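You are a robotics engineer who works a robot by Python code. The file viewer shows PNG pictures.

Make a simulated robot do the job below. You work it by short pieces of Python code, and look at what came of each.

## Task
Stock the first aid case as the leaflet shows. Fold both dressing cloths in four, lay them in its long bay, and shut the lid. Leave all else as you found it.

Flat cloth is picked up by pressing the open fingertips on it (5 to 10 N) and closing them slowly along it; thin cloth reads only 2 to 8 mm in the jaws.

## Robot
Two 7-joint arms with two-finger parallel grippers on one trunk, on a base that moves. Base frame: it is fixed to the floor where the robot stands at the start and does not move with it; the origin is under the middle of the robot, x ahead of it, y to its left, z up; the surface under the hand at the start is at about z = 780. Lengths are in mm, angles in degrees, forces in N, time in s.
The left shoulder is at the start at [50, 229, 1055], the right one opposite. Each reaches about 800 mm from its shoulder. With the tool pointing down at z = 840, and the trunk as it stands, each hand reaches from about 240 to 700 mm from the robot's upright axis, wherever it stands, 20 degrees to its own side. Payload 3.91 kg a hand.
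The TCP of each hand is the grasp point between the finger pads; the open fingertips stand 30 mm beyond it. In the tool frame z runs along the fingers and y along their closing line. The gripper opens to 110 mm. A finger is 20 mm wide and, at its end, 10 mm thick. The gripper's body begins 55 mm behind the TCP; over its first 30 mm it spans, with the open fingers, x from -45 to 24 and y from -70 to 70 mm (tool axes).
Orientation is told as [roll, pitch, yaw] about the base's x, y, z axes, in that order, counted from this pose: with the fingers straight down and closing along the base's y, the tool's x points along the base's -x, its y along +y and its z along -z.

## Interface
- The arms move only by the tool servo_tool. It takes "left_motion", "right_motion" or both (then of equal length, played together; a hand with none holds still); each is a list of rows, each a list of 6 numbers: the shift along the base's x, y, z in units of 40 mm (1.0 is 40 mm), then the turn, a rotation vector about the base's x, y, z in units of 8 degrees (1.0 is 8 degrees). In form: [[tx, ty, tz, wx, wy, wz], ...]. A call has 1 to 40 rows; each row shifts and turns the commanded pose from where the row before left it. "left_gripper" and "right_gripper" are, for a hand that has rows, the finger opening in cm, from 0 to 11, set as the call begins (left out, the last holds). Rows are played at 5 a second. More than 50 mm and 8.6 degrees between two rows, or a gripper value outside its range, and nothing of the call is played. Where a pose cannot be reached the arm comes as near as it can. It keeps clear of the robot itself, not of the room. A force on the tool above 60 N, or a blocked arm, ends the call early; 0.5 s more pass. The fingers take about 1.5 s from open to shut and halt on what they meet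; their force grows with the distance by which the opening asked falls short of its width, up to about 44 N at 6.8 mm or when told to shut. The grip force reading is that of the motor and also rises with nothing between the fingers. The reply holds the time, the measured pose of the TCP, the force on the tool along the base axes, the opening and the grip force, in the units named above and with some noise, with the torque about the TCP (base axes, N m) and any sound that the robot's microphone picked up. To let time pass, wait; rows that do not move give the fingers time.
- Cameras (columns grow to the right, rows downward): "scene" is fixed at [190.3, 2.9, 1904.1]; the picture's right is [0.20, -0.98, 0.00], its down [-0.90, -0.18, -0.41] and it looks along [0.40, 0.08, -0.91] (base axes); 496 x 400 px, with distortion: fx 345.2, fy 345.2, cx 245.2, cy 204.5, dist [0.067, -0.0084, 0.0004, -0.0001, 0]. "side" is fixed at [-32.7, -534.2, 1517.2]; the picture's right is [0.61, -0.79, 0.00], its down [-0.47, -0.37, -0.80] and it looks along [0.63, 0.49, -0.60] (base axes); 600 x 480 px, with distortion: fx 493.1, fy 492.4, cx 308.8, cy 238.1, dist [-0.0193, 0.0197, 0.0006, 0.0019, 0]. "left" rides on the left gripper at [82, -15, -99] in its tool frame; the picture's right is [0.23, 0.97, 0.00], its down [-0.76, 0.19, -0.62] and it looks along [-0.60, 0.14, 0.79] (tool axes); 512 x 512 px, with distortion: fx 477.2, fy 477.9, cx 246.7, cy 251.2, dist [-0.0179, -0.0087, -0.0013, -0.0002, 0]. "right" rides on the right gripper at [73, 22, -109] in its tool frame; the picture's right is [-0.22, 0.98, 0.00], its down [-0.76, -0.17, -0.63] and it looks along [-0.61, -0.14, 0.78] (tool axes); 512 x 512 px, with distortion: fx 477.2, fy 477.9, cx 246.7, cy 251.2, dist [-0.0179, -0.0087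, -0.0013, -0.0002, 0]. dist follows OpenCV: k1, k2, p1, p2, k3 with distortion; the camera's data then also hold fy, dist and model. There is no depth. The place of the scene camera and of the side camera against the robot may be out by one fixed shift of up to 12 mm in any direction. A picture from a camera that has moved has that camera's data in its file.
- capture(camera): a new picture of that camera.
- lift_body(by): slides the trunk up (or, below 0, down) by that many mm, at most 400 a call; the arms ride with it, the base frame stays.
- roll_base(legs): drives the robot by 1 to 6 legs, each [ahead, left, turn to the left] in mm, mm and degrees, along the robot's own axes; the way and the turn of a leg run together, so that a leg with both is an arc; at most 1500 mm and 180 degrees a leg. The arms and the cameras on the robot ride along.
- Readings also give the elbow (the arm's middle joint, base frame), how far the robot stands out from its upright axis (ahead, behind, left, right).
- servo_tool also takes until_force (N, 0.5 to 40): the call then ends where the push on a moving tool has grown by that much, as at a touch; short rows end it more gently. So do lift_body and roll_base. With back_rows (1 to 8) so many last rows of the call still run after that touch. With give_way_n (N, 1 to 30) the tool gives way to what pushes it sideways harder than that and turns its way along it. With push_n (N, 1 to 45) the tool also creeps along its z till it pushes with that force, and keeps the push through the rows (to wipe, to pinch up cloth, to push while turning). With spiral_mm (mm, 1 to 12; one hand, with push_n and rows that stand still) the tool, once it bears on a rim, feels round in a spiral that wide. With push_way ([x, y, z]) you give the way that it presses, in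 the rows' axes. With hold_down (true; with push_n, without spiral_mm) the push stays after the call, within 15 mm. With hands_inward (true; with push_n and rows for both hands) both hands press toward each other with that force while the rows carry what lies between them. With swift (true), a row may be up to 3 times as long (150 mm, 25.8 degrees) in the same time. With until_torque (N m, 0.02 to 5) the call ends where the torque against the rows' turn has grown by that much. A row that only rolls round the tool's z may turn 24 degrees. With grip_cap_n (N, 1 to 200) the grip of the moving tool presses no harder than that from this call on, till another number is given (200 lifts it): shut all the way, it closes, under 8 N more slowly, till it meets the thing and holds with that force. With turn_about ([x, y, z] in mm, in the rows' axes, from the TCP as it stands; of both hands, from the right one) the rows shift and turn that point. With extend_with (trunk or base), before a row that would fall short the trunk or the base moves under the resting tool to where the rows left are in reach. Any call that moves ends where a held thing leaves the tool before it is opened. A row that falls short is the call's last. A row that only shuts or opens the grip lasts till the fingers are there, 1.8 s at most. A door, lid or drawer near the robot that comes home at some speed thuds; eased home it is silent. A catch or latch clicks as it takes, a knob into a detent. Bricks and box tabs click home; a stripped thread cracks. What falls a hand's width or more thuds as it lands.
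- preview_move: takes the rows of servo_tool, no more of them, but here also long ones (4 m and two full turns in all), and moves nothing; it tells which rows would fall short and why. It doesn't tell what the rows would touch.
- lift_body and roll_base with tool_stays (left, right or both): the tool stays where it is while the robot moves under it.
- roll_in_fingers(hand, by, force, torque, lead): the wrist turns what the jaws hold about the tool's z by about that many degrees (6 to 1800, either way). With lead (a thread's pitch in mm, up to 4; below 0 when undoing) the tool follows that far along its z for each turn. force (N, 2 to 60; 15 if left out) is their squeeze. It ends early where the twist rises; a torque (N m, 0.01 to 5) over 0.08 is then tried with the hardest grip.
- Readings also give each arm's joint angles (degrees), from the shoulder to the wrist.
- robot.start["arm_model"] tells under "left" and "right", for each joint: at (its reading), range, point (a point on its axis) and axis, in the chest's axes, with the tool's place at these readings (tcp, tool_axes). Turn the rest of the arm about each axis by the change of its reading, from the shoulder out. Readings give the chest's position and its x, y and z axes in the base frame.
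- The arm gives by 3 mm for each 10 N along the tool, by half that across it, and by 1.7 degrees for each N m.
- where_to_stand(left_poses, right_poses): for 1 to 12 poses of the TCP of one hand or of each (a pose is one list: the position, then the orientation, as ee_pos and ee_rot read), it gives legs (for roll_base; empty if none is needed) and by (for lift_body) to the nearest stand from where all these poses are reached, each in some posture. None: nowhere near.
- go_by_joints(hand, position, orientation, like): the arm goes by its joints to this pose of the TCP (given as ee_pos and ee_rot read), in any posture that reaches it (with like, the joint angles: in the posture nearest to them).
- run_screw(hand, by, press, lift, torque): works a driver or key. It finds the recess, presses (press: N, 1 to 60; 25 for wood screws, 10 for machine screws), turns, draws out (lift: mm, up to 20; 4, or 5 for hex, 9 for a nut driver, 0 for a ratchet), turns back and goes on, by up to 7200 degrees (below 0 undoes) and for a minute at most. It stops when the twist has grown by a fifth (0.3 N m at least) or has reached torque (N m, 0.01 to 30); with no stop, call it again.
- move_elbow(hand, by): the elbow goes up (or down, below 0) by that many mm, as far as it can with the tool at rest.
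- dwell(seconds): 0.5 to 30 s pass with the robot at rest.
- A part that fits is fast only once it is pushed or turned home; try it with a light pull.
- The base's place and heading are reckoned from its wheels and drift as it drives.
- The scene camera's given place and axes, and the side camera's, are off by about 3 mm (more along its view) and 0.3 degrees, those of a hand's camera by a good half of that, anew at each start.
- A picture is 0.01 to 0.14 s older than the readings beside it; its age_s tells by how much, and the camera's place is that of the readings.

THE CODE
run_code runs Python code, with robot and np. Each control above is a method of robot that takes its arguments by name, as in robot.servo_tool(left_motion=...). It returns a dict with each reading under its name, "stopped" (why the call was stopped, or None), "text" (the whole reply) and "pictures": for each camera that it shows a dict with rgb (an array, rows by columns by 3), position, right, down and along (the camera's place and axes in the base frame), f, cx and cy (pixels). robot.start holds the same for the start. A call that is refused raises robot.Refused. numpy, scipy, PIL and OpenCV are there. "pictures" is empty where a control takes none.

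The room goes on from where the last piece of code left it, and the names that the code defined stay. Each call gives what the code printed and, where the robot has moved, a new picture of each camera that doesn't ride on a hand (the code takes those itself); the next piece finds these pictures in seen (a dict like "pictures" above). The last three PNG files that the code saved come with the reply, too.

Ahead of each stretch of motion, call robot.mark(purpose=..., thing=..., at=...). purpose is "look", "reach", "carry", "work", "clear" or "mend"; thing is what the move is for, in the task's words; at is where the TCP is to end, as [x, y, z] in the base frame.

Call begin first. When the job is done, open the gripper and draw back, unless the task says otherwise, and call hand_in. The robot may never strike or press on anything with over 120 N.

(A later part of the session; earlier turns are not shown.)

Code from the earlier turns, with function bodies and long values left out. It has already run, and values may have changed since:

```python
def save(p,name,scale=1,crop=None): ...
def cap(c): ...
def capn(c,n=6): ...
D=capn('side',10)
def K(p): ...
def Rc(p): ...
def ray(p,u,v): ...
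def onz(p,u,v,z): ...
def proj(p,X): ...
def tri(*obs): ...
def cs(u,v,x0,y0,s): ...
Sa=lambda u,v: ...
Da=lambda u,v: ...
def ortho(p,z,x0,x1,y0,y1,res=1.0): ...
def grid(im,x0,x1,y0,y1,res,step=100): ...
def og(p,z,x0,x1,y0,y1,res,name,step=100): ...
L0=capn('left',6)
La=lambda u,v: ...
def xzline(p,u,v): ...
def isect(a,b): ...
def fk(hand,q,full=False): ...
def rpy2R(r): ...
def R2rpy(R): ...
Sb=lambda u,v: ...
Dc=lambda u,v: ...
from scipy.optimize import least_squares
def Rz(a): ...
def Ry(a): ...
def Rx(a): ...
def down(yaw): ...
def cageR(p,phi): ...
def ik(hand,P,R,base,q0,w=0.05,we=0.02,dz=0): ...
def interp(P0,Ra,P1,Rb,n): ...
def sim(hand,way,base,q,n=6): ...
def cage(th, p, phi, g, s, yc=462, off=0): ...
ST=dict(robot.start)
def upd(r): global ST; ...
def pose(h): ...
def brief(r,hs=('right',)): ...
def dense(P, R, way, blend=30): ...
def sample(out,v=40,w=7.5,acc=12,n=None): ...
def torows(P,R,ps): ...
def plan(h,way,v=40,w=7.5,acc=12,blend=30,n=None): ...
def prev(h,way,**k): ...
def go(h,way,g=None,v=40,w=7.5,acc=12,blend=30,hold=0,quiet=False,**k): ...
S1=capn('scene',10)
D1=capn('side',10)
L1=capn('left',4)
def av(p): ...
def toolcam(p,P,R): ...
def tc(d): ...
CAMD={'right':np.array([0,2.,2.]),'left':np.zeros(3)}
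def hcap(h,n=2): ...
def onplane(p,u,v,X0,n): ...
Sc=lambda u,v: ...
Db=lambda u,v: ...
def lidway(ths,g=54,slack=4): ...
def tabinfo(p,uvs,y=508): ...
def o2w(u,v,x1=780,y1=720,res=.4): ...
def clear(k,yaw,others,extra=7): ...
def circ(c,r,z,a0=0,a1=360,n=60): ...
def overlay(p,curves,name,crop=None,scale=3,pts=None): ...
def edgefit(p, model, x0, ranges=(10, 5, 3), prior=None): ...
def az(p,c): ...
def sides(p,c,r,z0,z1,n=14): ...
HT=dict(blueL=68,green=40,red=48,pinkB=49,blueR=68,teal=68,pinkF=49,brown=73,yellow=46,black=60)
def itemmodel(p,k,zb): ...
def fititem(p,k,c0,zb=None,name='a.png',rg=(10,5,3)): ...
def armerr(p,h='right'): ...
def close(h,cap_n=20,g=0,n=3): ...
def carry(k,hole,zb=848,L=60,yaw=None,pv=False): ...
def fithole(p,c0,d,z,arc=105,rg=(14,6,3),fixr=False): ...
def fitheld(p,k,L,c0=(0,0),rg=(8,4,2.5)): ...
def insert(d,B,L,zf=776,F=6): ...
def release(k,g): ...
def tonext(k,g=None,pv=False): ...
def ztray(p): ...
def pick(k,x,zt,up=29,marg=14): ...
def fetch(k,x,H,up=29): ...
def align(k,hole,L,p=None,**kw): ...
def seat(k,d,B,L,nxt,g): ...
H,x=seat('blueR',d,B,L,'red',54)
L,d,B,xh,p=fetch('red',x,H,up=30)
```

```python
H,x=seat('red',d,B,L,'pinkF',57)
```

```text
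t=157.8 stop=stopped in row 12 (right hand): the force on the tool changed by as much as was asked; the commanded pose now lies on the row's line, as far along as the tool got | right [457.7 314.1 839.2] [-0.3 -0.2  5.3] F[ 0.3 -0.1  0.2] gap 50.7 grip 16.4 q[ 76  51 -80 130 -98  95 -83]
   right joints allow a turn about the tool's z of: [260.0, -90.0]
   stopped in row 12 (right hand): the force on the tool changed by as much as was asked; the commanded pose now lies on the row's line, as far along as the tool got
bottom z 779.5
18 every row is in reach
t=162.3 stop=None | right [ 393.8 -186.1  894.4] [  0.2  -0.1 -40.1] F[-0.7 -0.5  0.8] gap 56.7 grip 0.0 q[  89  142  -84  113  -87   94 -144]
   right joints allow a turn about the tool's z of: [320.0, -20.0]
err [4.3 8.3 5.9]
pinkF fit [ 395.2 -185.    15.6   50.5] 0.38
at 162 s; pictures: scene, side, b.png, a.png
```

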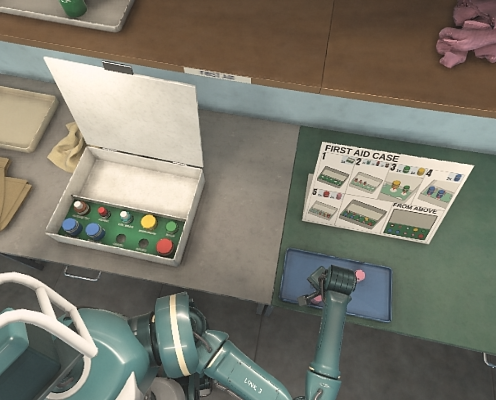

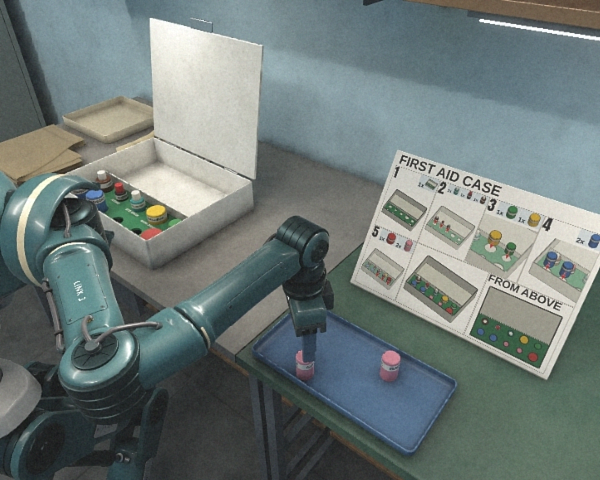

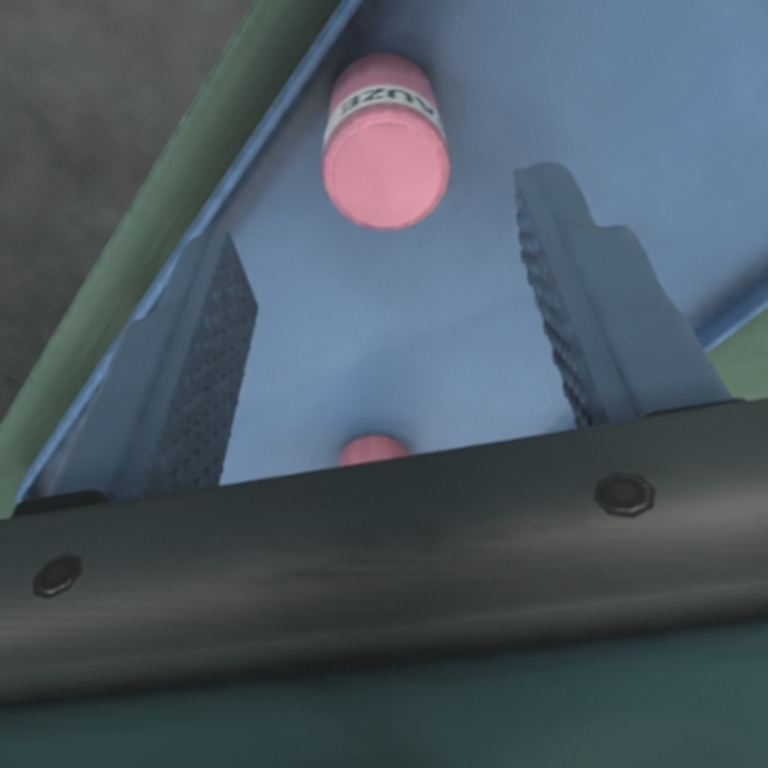

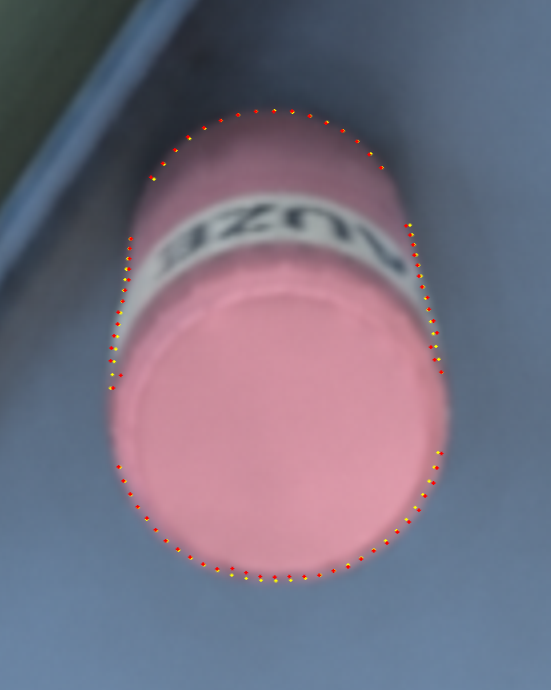

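```python
HT['pinkF']=HT['pinkB']=50
L,d,B,xh,p=fetch('pinkF',x,H,up=30)
```

```text
t=164.9 stop=None | right [ 395.5 -184.6  839.8] [ -0.1   0.1 -40.2] F[-0.6 -0.4  1. ] gap 29.8 grip 16.9 q[  91  142  -94  113  -92   87 -143]
   right joints allow a turn about the tool's z of: [320.0, -20.0]
22 every row is in reach
t=169.7 stop=None | right [462.2 470.8 882. ] [-0.1  0.2  5.1] F[-0.3  0.   0. ] gap 29.8 grip 17.0 q[ 89  21 -85 103 -90  94 -78]
   right joints allow a turn about the tool's z of: [250.0, -90.0]
held [ 0.2  0.  50.4] 0.26 hole [462.3 469.8  16.2] 0.15 bottom [461.8 470.7 821.7] delta [0.56, -0.87] err [-0.1 -1.9  1. ]
at 170 s; pictures: scene, side, a.png, b.png
```

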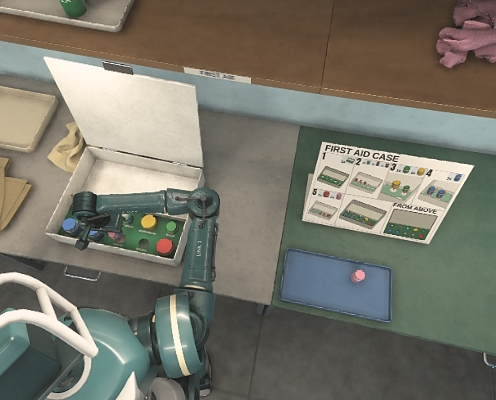

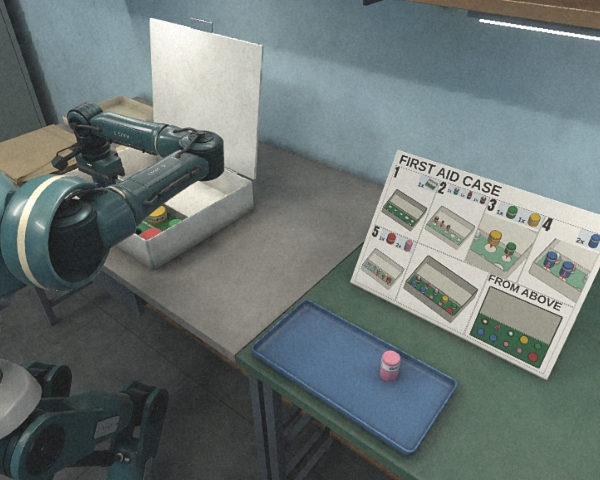

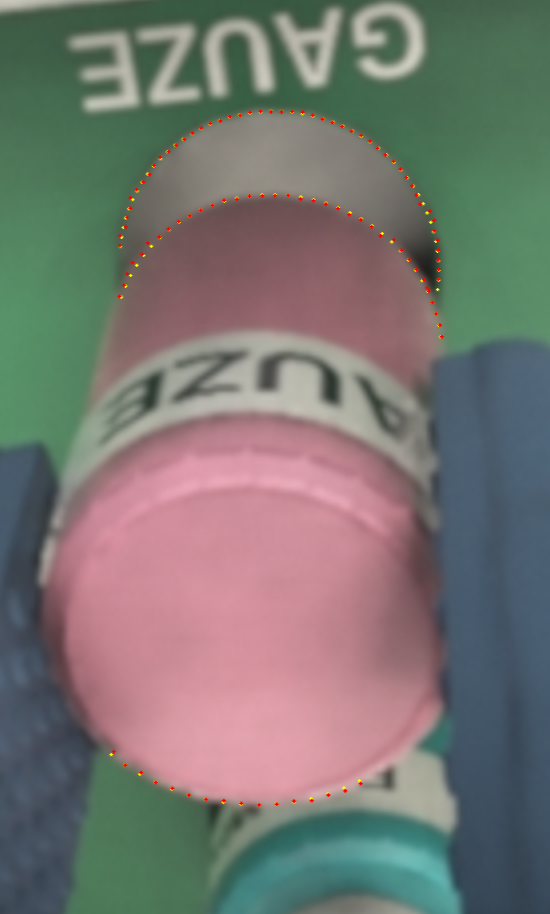

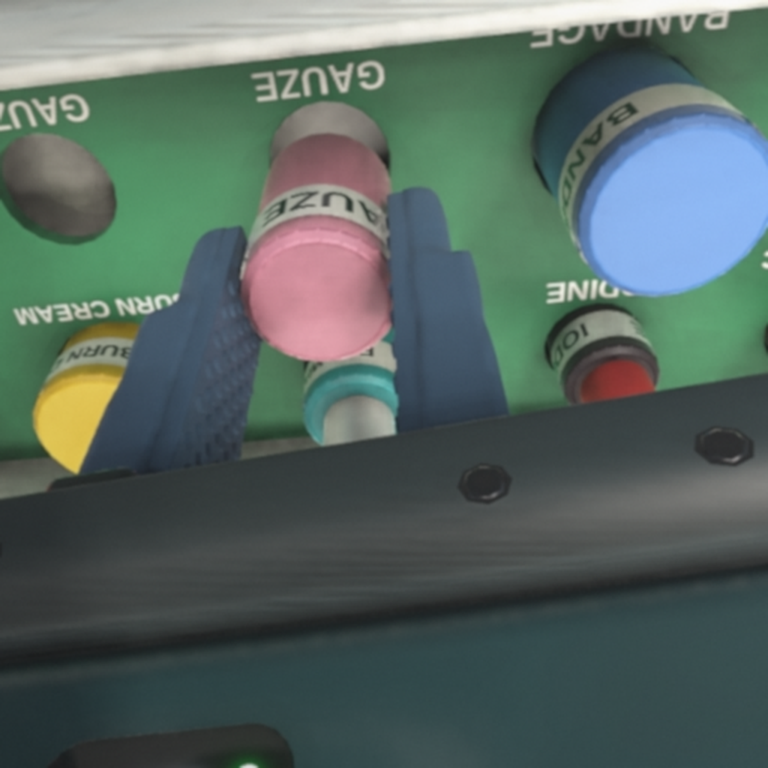

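```python
H,x=seat('pinkF',d,B,L,'pinkB',45)
```

```text
t=173.0 stop=stopped in row 12 (right hand): the force on the tool changed by as much as was asked; the commanded pose now lies on the row's line, as far along as the tool got | right [463.5 469.  837.9] [-0.1  0.2  5.1] F[0.  0.1 0.6] gap 29.8 grip 16.7 q[ 85  22 -89 103 -95  91 -79]
   right joints allow a turn about the tool's z of: [250.0, -90.0]
   stopped in row 12 (right hand): the force on the tool changed by as much as was asked; the commanded pose now lies on the row's line, as far along as the tool got
bottom z 777.6
23 every row is in reach
t=178.5 stop=None | right [ 483.9 -306.   895.1] [  0.3  -0.2 -54.8] F[-0.8 -0.6  1.3] gap 44.9 grip 0.0 q[  83  120  -83   72  -87   92 -148]
   right joints allow a turn about the tool's z of: [320.0, -20.0]
err [4.2 5.1 4.6]
pinkB fit [ 484.  -305.2   15.5   50.3] 0.26
at 179 s; pictures: scene, side, b.png, a.png
```

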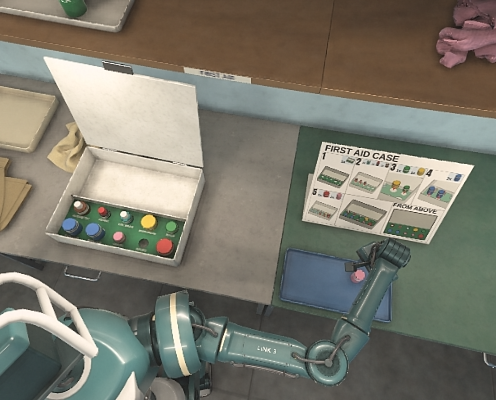

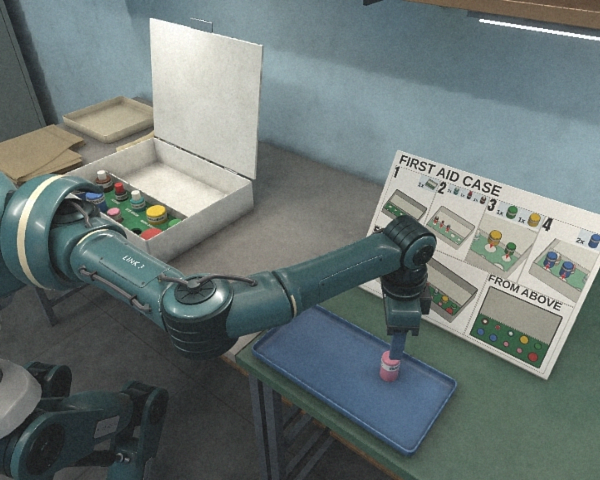

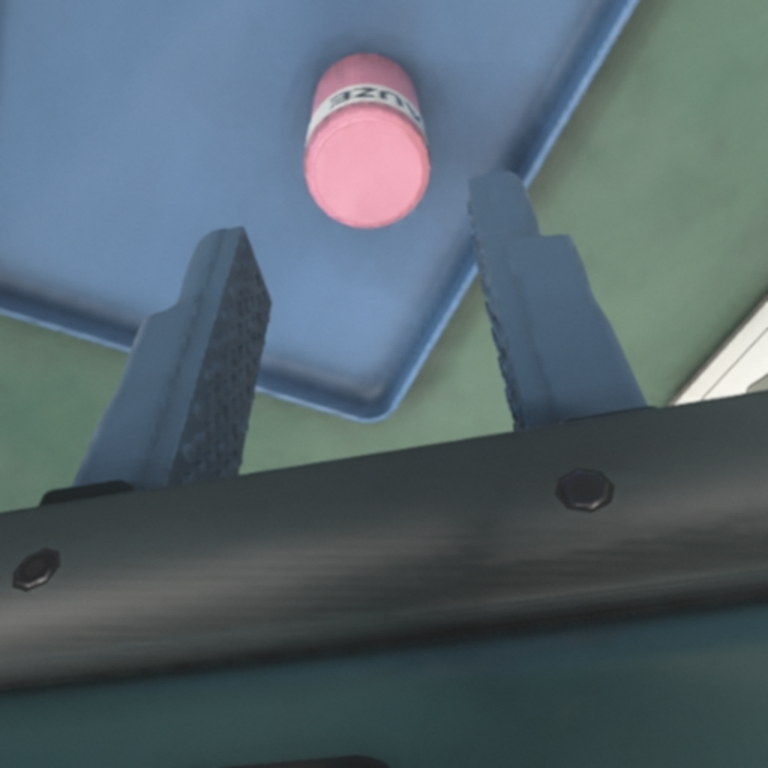

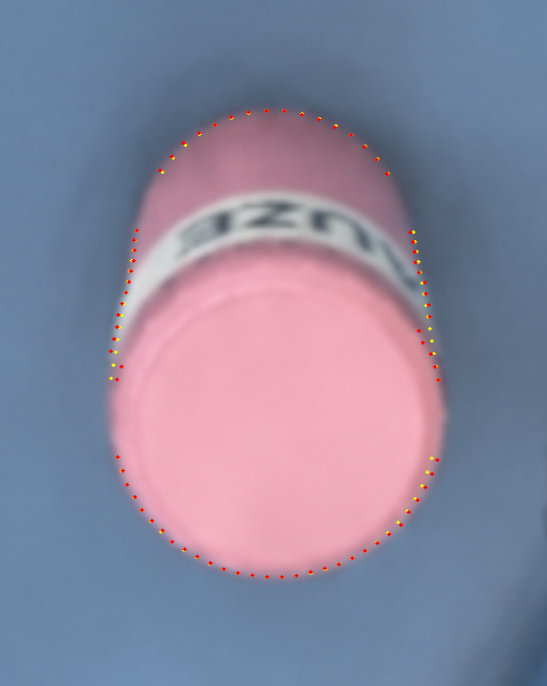

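```python
L,d,B,xh,p=fetch('pinkB',x,H,up=30)
save(S1,'c.png',8,(0,235,150,320))
```

```text
t=181.3 stop=None | right [ 483.6 -305.1  841.1] [ -0.2   0.  -55.3] F[-0.7 -0.4  1.3] gap 29.8 grip 16.9 q[  86  119  -94   72  -86   84 -147]
   right joints allow a turn about the tool's z of: [320.0, -20.0]
23 every row is in reach
t=186.3 stop=None | right [460.1 393.2 882.4] [0.2 0.2 5.4] F[ 0.5  0.2 -0.2] gap 29.8 grip 16.9 q[ 88  35 -85 118 -89  94 -78]
   right joints allow a turn about the tool's z of: [250.0, -90.0]
held [-0.3  0.6 49.9] 0.19 hole [460.2 392.   16.1] 0.16 bottom [460.1 394.  822.1] delta [0.11, -2.03] err [-0.2 -2.   1. ]
at 186 s; pictures: scene, side, a.png, b.png, c.png
```

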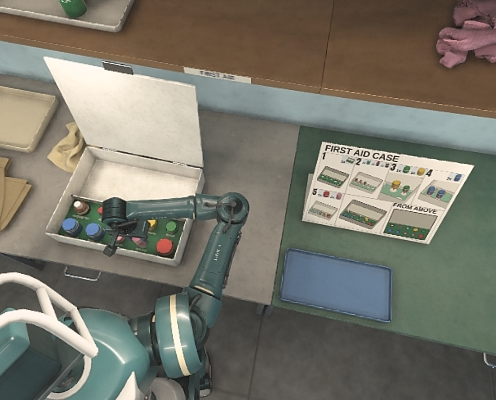

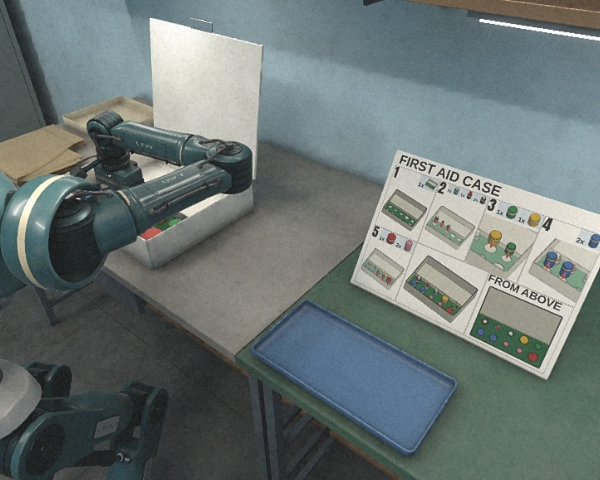

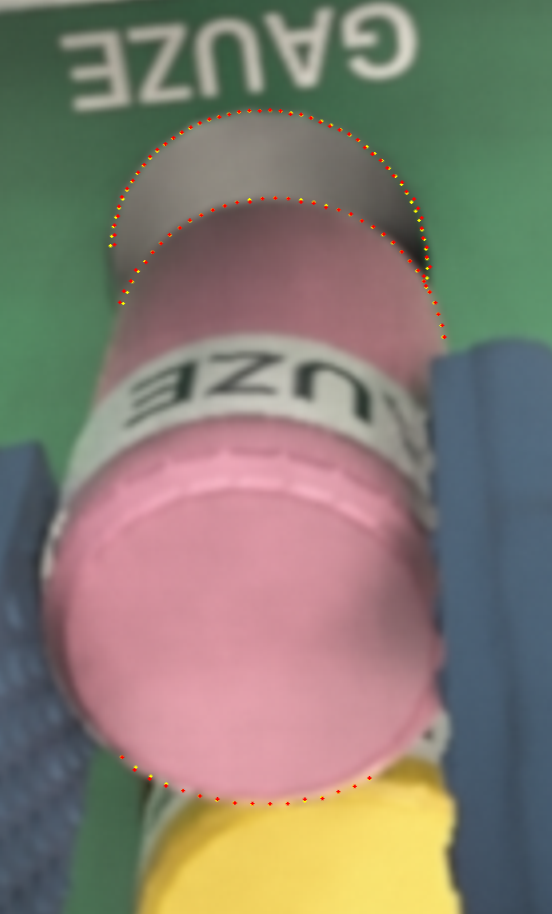

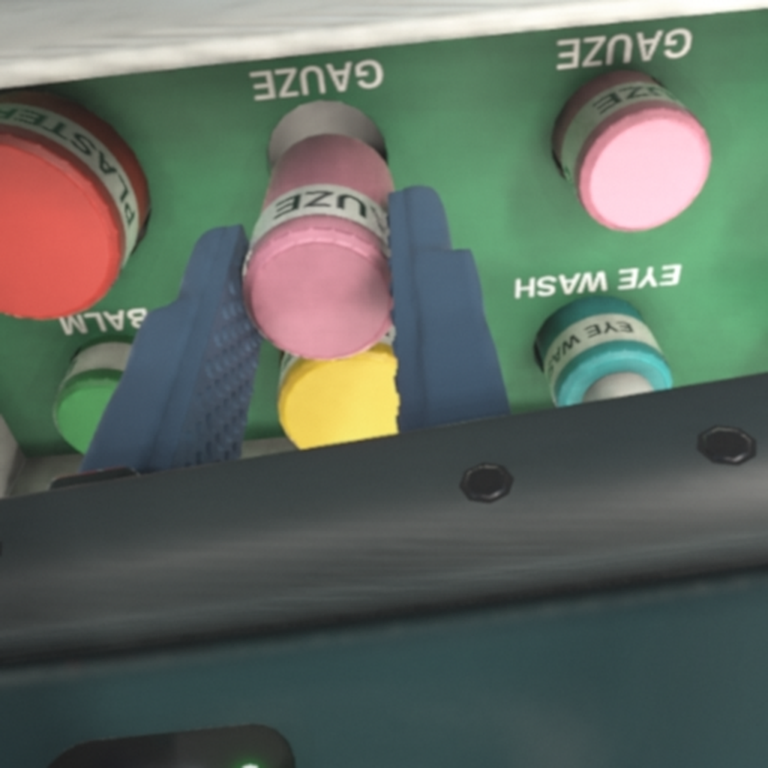

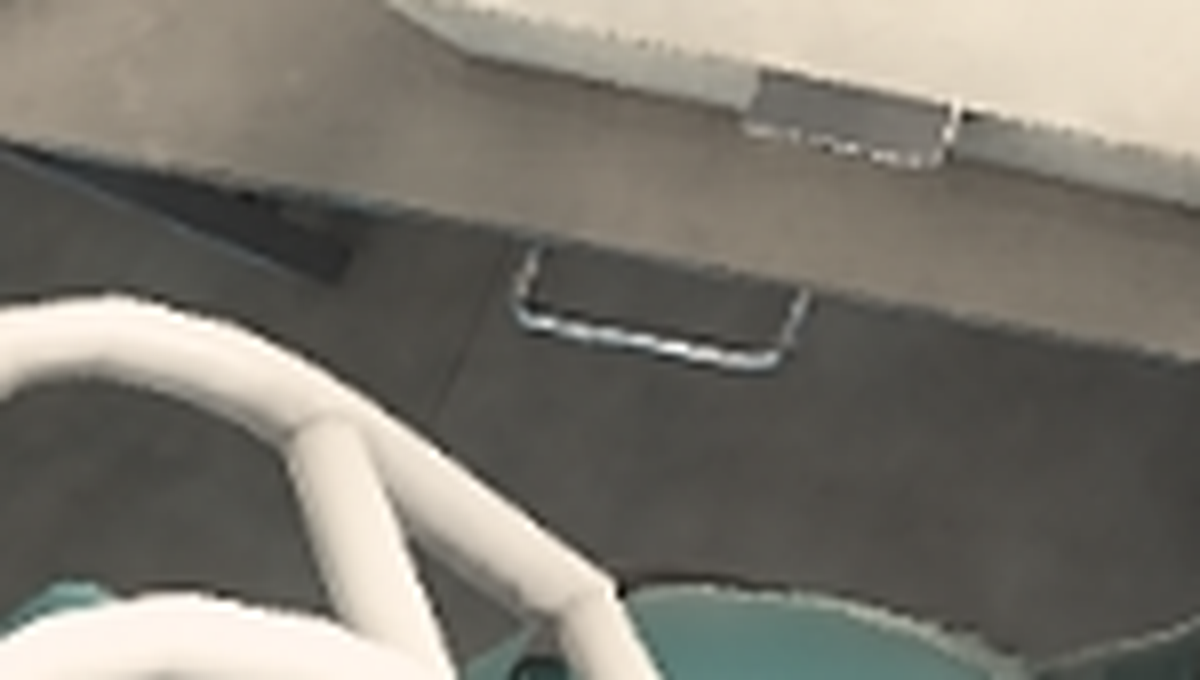

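```python
seat('pinkB',d+[0,.3],B,L,None,45)
Sh=lambda u,v:(S1,)+cs(u,v,0,235,8)
print('handle L',tri(Sh(518,318),Da(210,912)),'handle R',tri(Sh(778,367),Da(345,993)),tri(Sh(778,367),La(675,42)))
print('table edge',onz(*Sh(540,245),785))
# label and drawer corner in the left camera
for uv in [(1060,225),(1060,275),(803,72),(1008,214),(790,88)]:
    print(uv,[onplane(L1,*cs(uv[0]-716.8,uv[1],0,0,1.4),[x,0,0],np.array([1.,0,0])) for x in (365,380)])
save(D,'a.png',8,(0,200,150,320));save(L0,'b.png',4,(250,0,512,120))
im=(np.clip(D1['rgb'].astype(float)*1.8,0,255)).astype(np.uint8);save(im,'c.png',5,(30,240,290,400))
```

```text
t=189.5 stop=stopped in row 12 (right hand): the force on the tool changed by as much as was asked; the commanded pose now lies on the row's line, as far along as the tool got | right [460.  391.  839.3] [0.2 0.2 5.4] F[0.1 0.2 0.6] gap 29.8 grip 16.6 q[ 84  36 -88 118 -95  91 -79]
   right joints allow a turn about the tool's z of: [250.0, -90.0]
   stopped in row 12 (right hand): the force on the tool changed by as much as was asked; the commanded pose now lies on the row's line, as far along as the tool got
bottom z 779.0
handle L (array([338.5, 667.6, 698.1]), [1.8, 1.8]) handle R (array([343. , 550.5, 697.4]), [6.1, 6.1]) (array([313.9, 475.4, 858.5]), [5.2, 5.2])
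table edge [355.6 624.  785. ]
(1060, 225) [array([365. , 908.2, 668.7]), array([380. , 919.2, 633.2])]
(1060, 275) [array([365. , 909.2, 735.1]), array([380. , 920.4, 705.1])]
(803, 72) [array([365. , 721.1, 701.2]), array([380. , 716.8, 668.5])]
(1008, 214) [array([365. , 865.8, 703.3]), array([380. , 873.4, 670.7])]
(790, 88) [array([365. , 722.5, 728. ]), array([380. , 718.3, 697.4])]
at 190 s; pictures: scene, side, a.png, b.png, c.png
```

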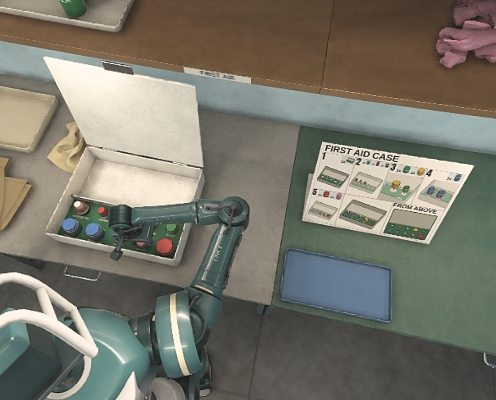

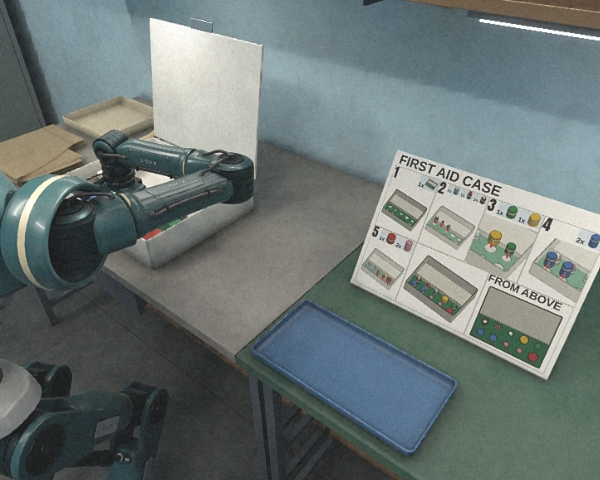

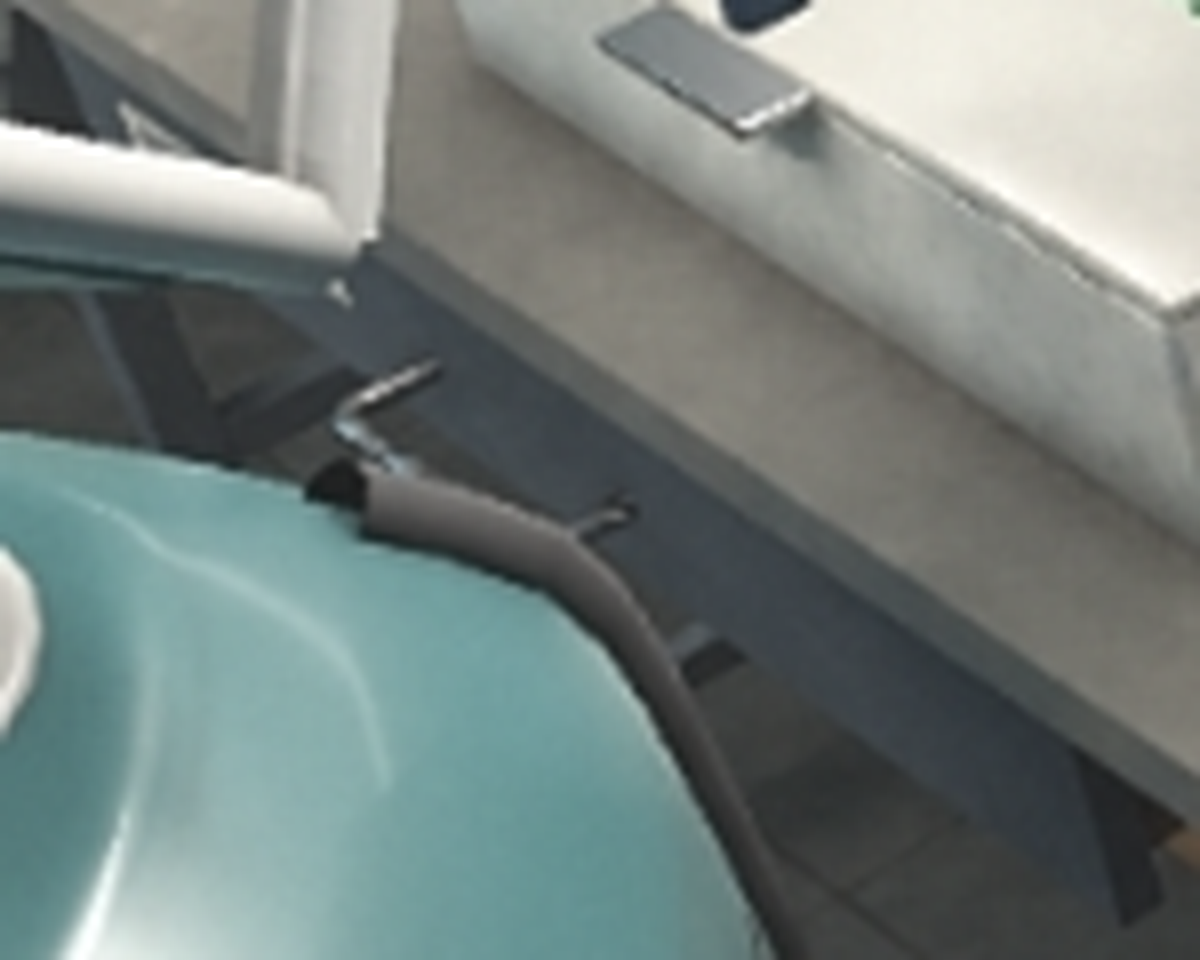

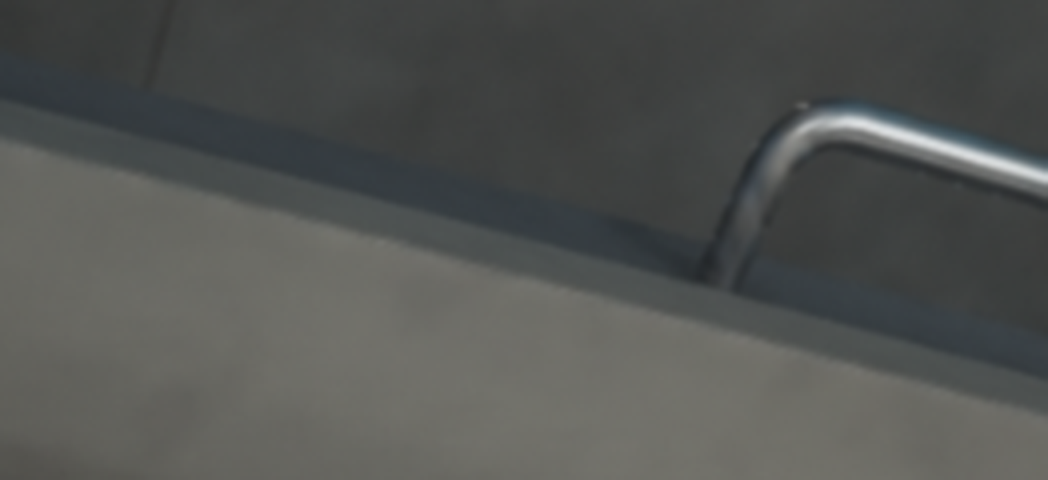

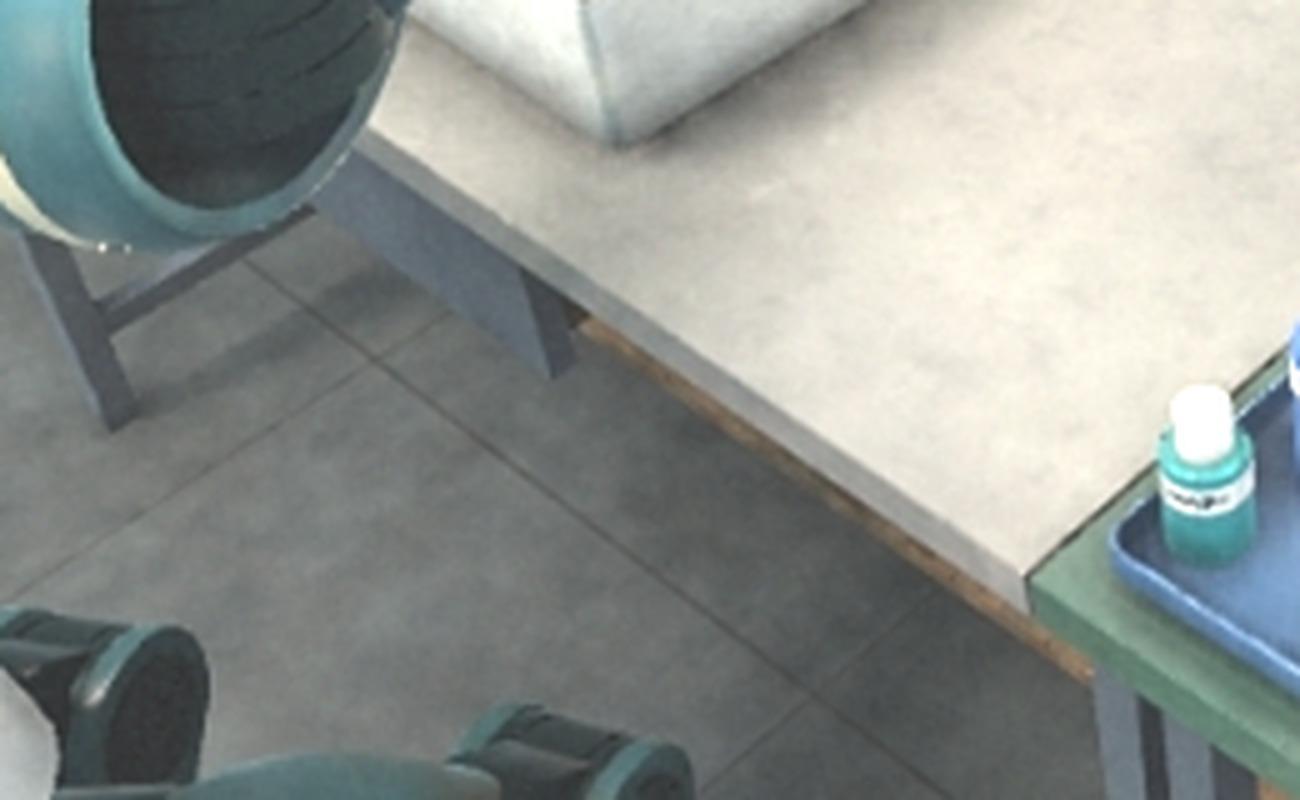

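```python
P,R=pose('right')
go('right',[(P+[0,0,85],R,40),(P+[-10,-110,105],down(10))],v=44)
print(ST['robot x, y, heading'],ST['chest position'])
S5=capn('scene',8);save(S5,'a.png',7,(40,135,215,275))
```

```text
t=192.0 stop=None | right [449.4 281.4 944.2] [ 0.1 -0.3  9.9] F[ 0.2 -0.3 -0.2] gap 44.9 grip 0.0 q[ 93  57 -74 133 -77 102 -87]
   right joints allow a turn about the tool's z of: [260.0, -80.0]
[82.6, 328.8, 24.7] [80.3, 326.3, 1053.4]
at 192 s; pictures: scene, side, a.png
```

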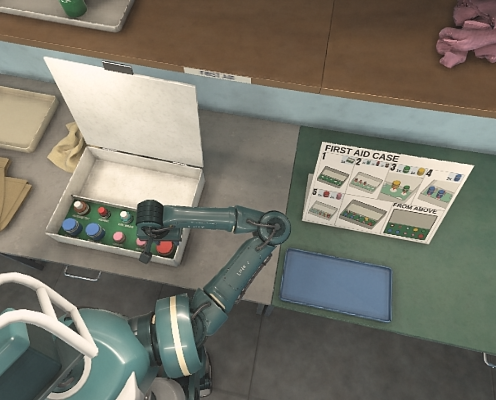

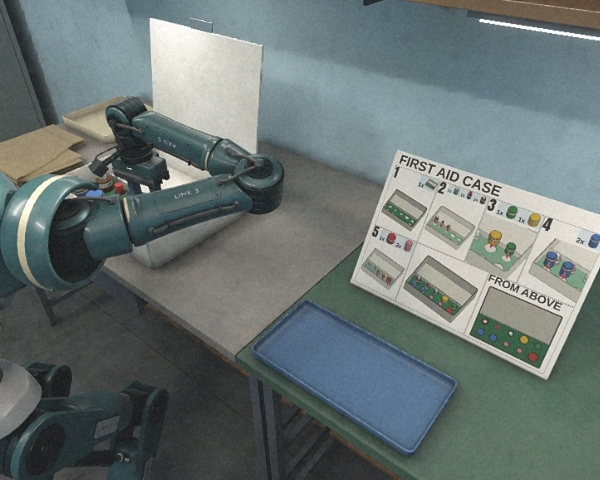

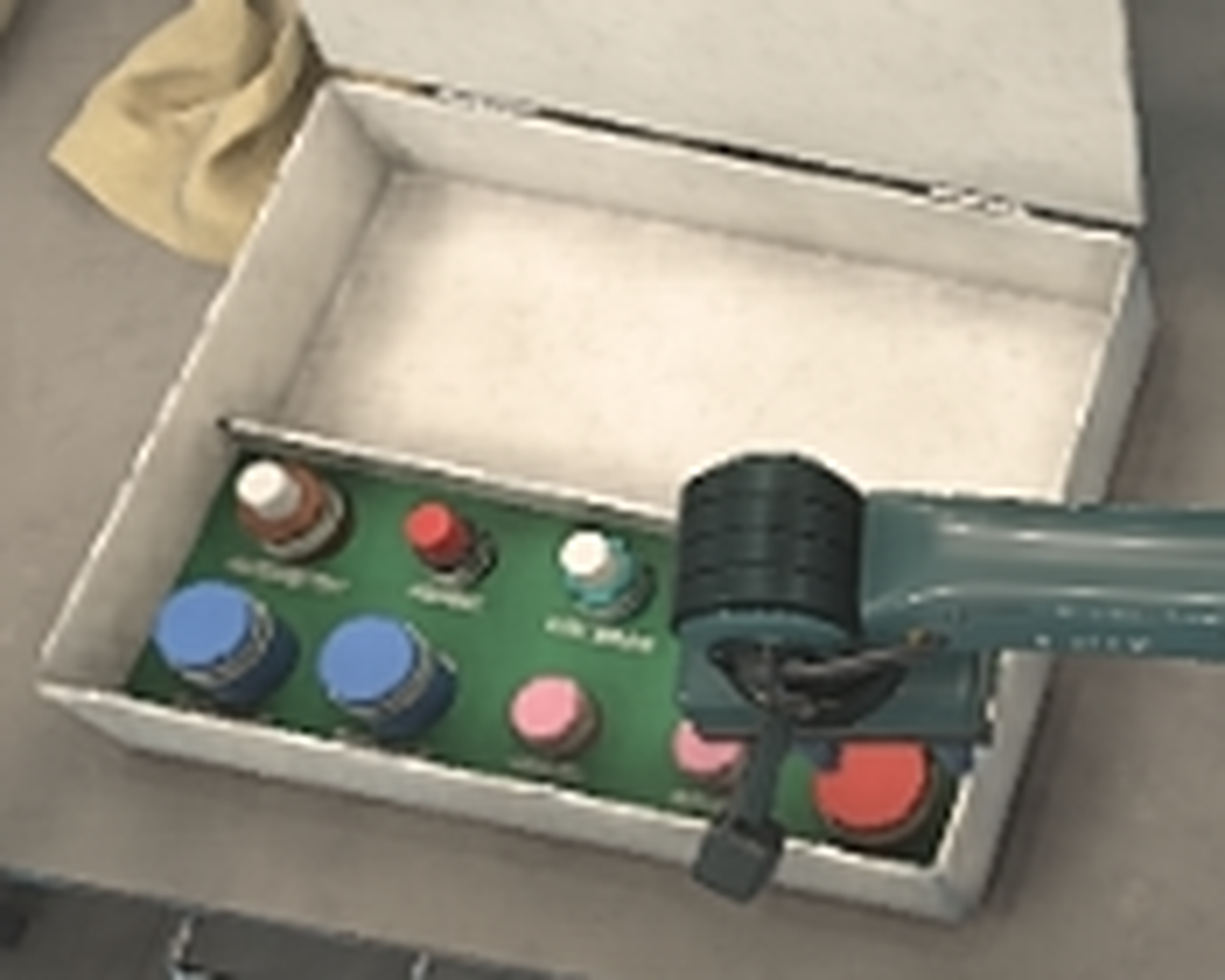

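```python
def leg_to(x,y,h,cur=None):
    cx,cy=ST['chest position'][:2] if cur is None else cur[:2];ch=ST['robot x, y, heading'][2] if cur is None else cur[2]
    dh=h-ch;v=Rz(-(ch+dh/2))[:2,:2]@np.array([x-cx,y-cy]);k=1/np.sinc(np.radians(dh)/2/np.pi)
    return [float(v[0]*k),float(v[1]*k),float(dh)]
robot.mark(purpose='reach',thing='kit drawer',at=[59,799,1003])
r=upd(robot.roll_base(legs=[leg_to(-300,420,0)]));brief(r,('left','right'));print(r['robot x, y, heading'],r['chest position'])
BAR=np.array([332,605,690.])
for nm,Rg in [('camL',cageR(38,0)),('camR',cageR(38,0)@Rz(180))]:
    G=BAR-12*av(38)
    print(nm);prev('left',[(G-60*av(38),Rg),(G,Rg,0),(G+[-340,0,0],Rg)],v=48)
```

```text
t=194.5 stop=None | left [  54.8  802.9 1002.7] [-0.2 -0.3  0.2] F[0.1 0.4 0.3] gap 110.0 grip 0.1 q[  84   77  -56  113  101 -116   37] | right [ 18.7 228.4 943.7] [  0.   -0.2 -14.2] F[ 0.3  0.3 -0.6] gap 44.9 grip 0.1 q[ 93  56 -75 133 -77 102 -87]
[-299.0, 420.3, 0.5] [-300.5, 419.9, 1053.5]
camL
26 every row is in reach
camR
26 every row is in reach
at 195 s; pictures: scene, side
```

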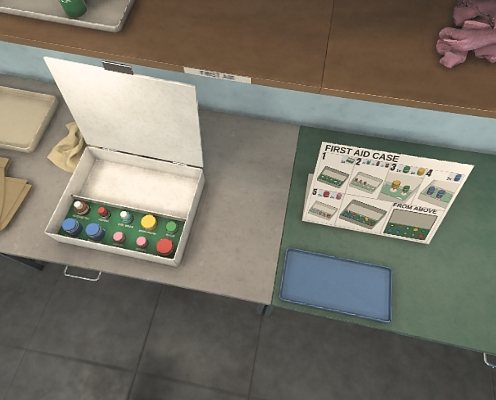

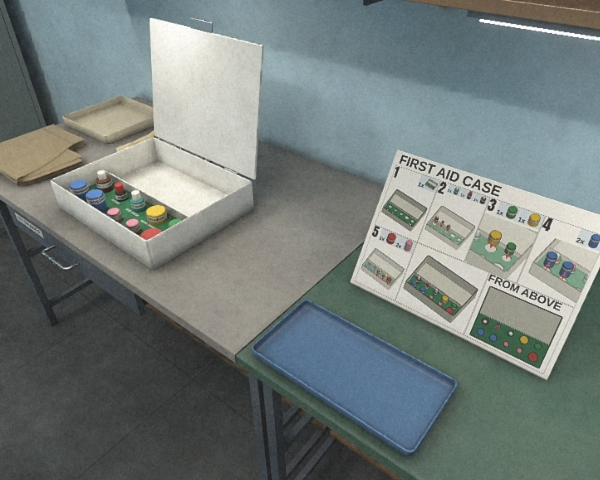

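```python
S6=capn('scene',10);D6=capn('side',10);save(D6,'b.png',6,(0,90,190,330))
Rg=cageR(38,0);G=BAR-12*av(38)
robot.mark(purpose='reach',thing='kit drawer handle',at=G.tolist())
r=go('left',[(G-110*av(38)+[0,10,10],Rg,60),(G-55*av(38),Rg)],g=36,v=46)
CAMD['left']=np.zeros(3)
H=hcap('left',3);save(H,'a.png',2);print(toolcam(H,H['P'],H['R'])[0])
P,R=pose('left')
for sx,sy in [(10,18),(-10,18),(10,-18),(-10,-18)]: print(sx,sy,proj(H,P+R@[sx,sy,30])*2+.5)
```

```text
t=198.9 stop=None | left [277.7 605.2 731. ] [ 52.   0. -90.] F[ 0.7 -1.4  1.2] gap 35.5 grip 0.1 q[ 62  41 -90  97  12 -56  -7]
   left joints allow a turn about the tool's z of: [210.0, -250.0]
[  77.    -7.4 -103.6]
10 18 [545.5 326.7]
-10 18 [513.5 430.4]
10 -18 [314.9 276.3]
-10 -18 [299.6 387.4]
at 199 s; pictures: scene, side, b.png, a.png
```

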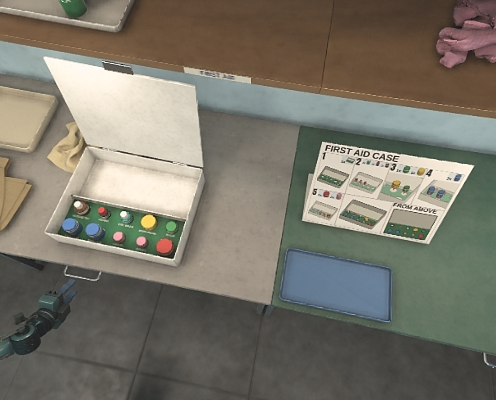

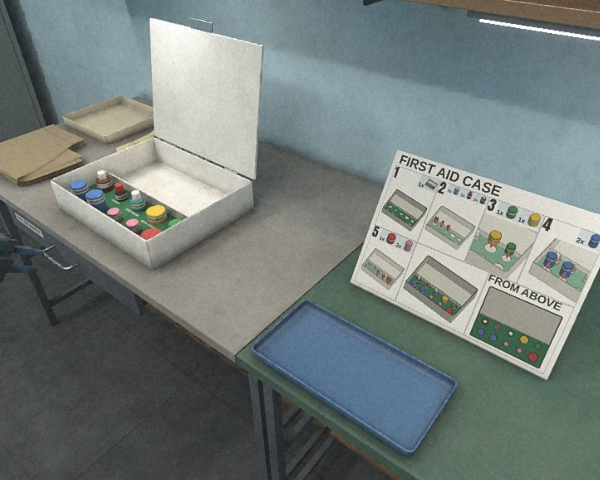

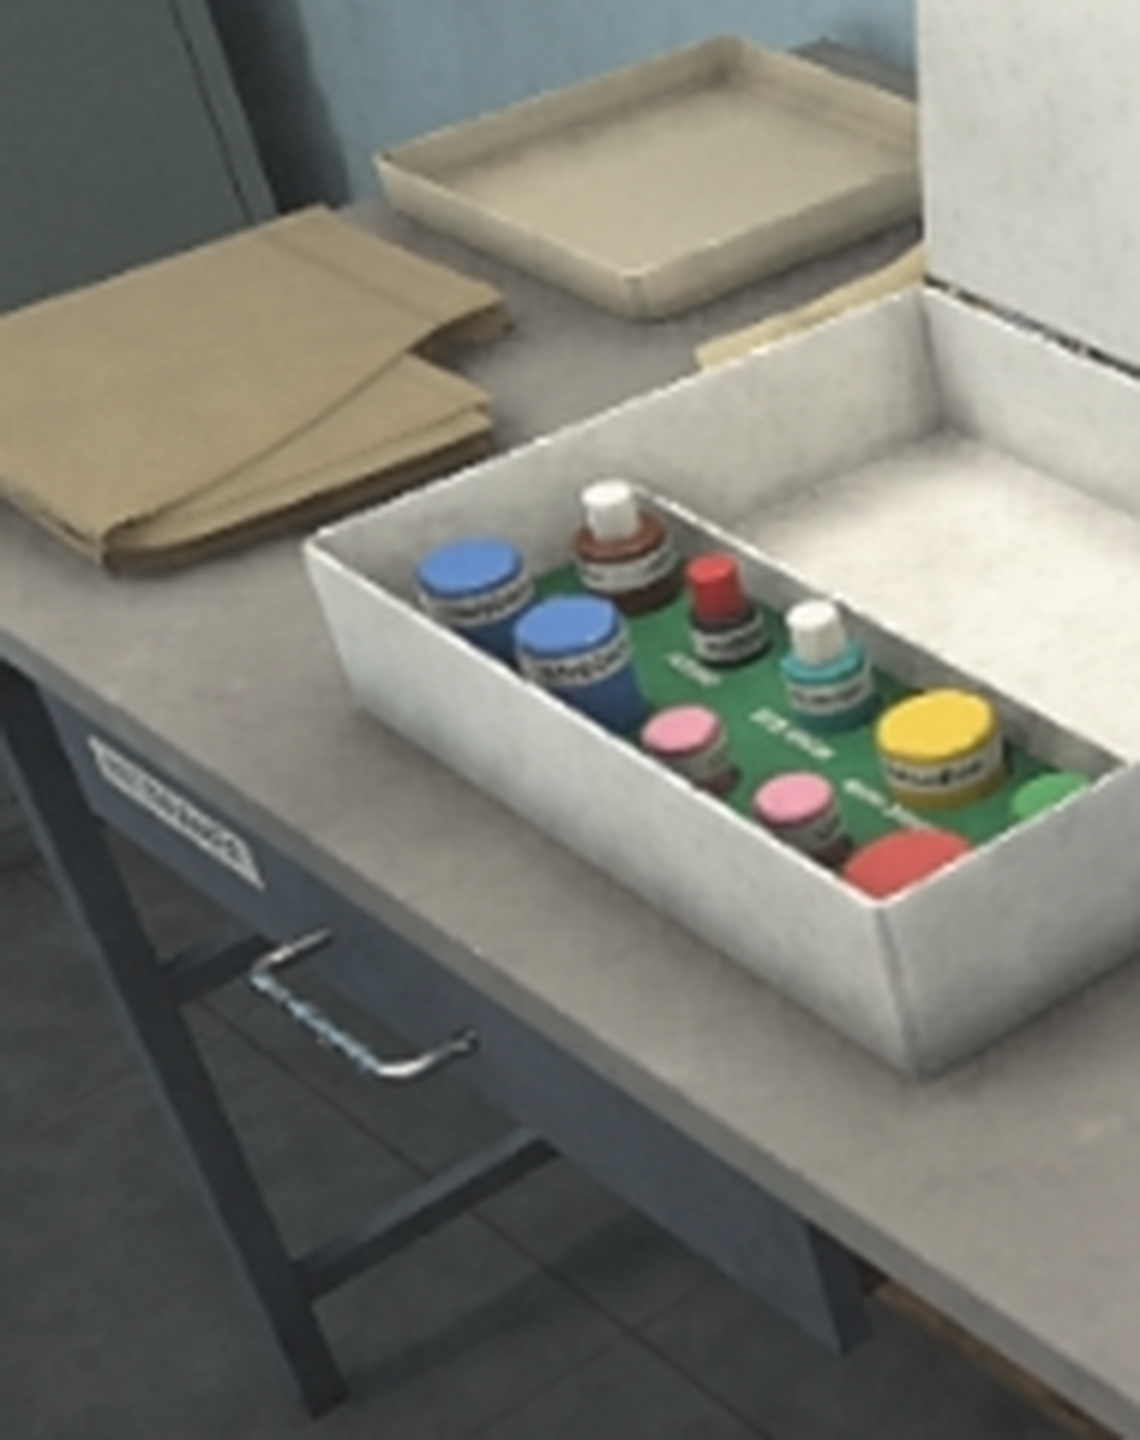

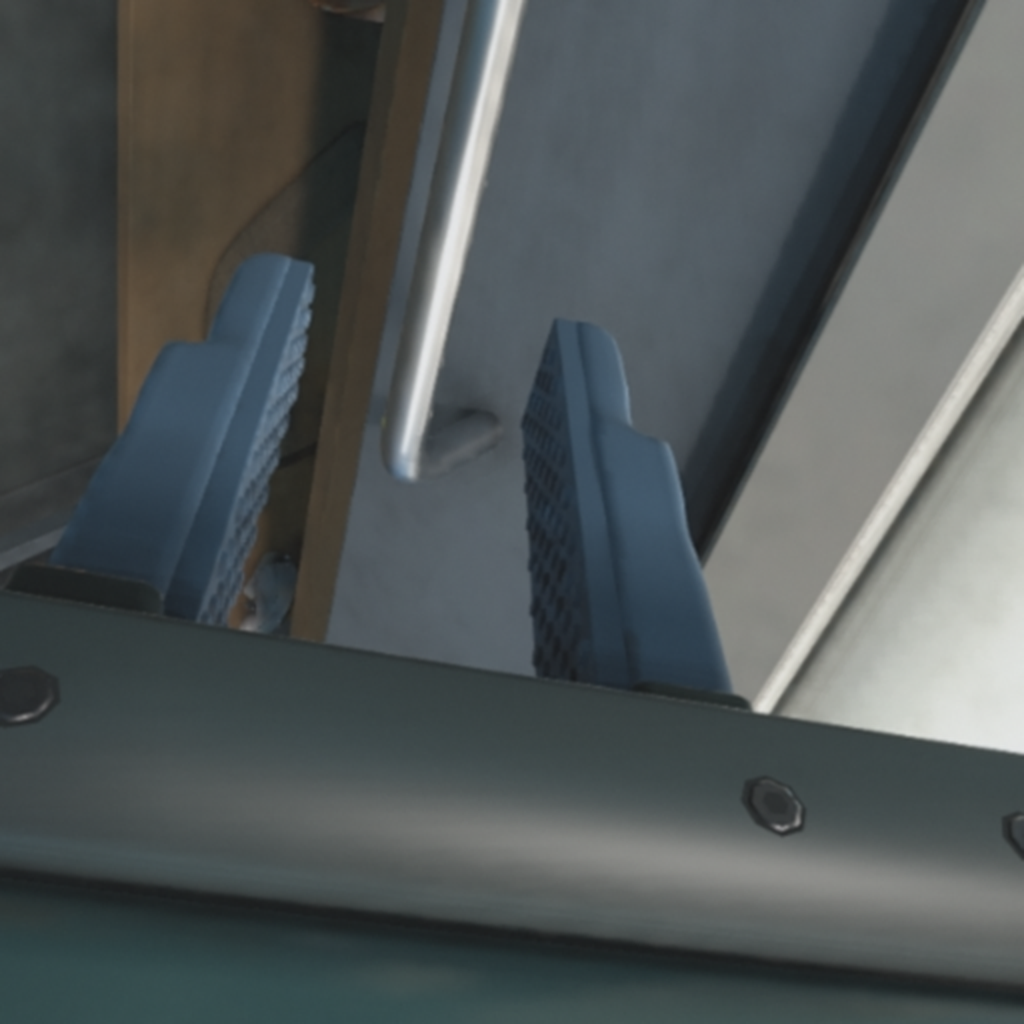

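```python
c0,M0=toolcam(H,H['P'],H['R'])
obs=[((9.5,17.75,30),cs(557,320,0,0,2)),((9.5,-17.75,30),cs(314,264,0,0,2)),((-9.5,17.75,30),cs(523,427,0,0,2))]
def tc(d): 
    q=dict(H);q.update(position=c0+d,right=M0[0],down=M0[1],along=M0[2]);return q
s=least_squares(lambda d:np.r_[np.concatenate([proj(tc(d),X)-uv for X,uv in obs]),d*1.0],np.zeros(3));print(s.x,s.fun)
CAMD['left']=s.x.round(1);H['position']=H['position']+H['R']@CAMD['left']
Dh=lambda u,v:(D6,)+cs(u,v,0,90,6)
print('L',tri(Sh(518,318),Dh(250,975)),'R',tri(Sh(778,367),Dh(390,1078)))
for y in (540,548,556):
    Xc=onplane(H,*cs(403,462,0,0,2),[0,y,0],np.array([0,1.,0]));Xf=onplane(H,*cs(490,428,0,0,2),[0,y,0],np.array([0,1.,0]));print(y,Xc,Xf,H['R'].T@(Xc-H['P']))
Sx=capn('scene',6);Dx=capn('side',6)
P,R=pose('left');tips=[P+R@[sx,sy,30] for sx in (10,-10) for sy in (18,28,-18,-28)]
overlay(Sx,[np.array(tips)],'a.png',(20,250,130,340),9);overlay(Dx,[np.array(tips)],'b.png',(0,215,100,295),10);
```

```text
[-3.1 -0.5  2.5] [-2.3  0.1  2.9  2.5 -1.1 -2.7 -3.1 -0.5  2.5]
L (array([338.1, 667.7, 698.1]), [1.3, 1.3]) R (array([338.5, 552.3, 697.7]), [1.3, 1.3])
540 [350.3 540.  679.6] [381.6 540.  683.1] [-65.2   4.2  88.8]
548 [341.2 548.  685.8] [370.8 548.  689.1] [-57.2   3.5  77.9]
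556 [332.2 556.  692. ] [359.9 556.  695.1] [-49.2   2.8  67. ]
at 199 s; pictures: a.png, b.png
```

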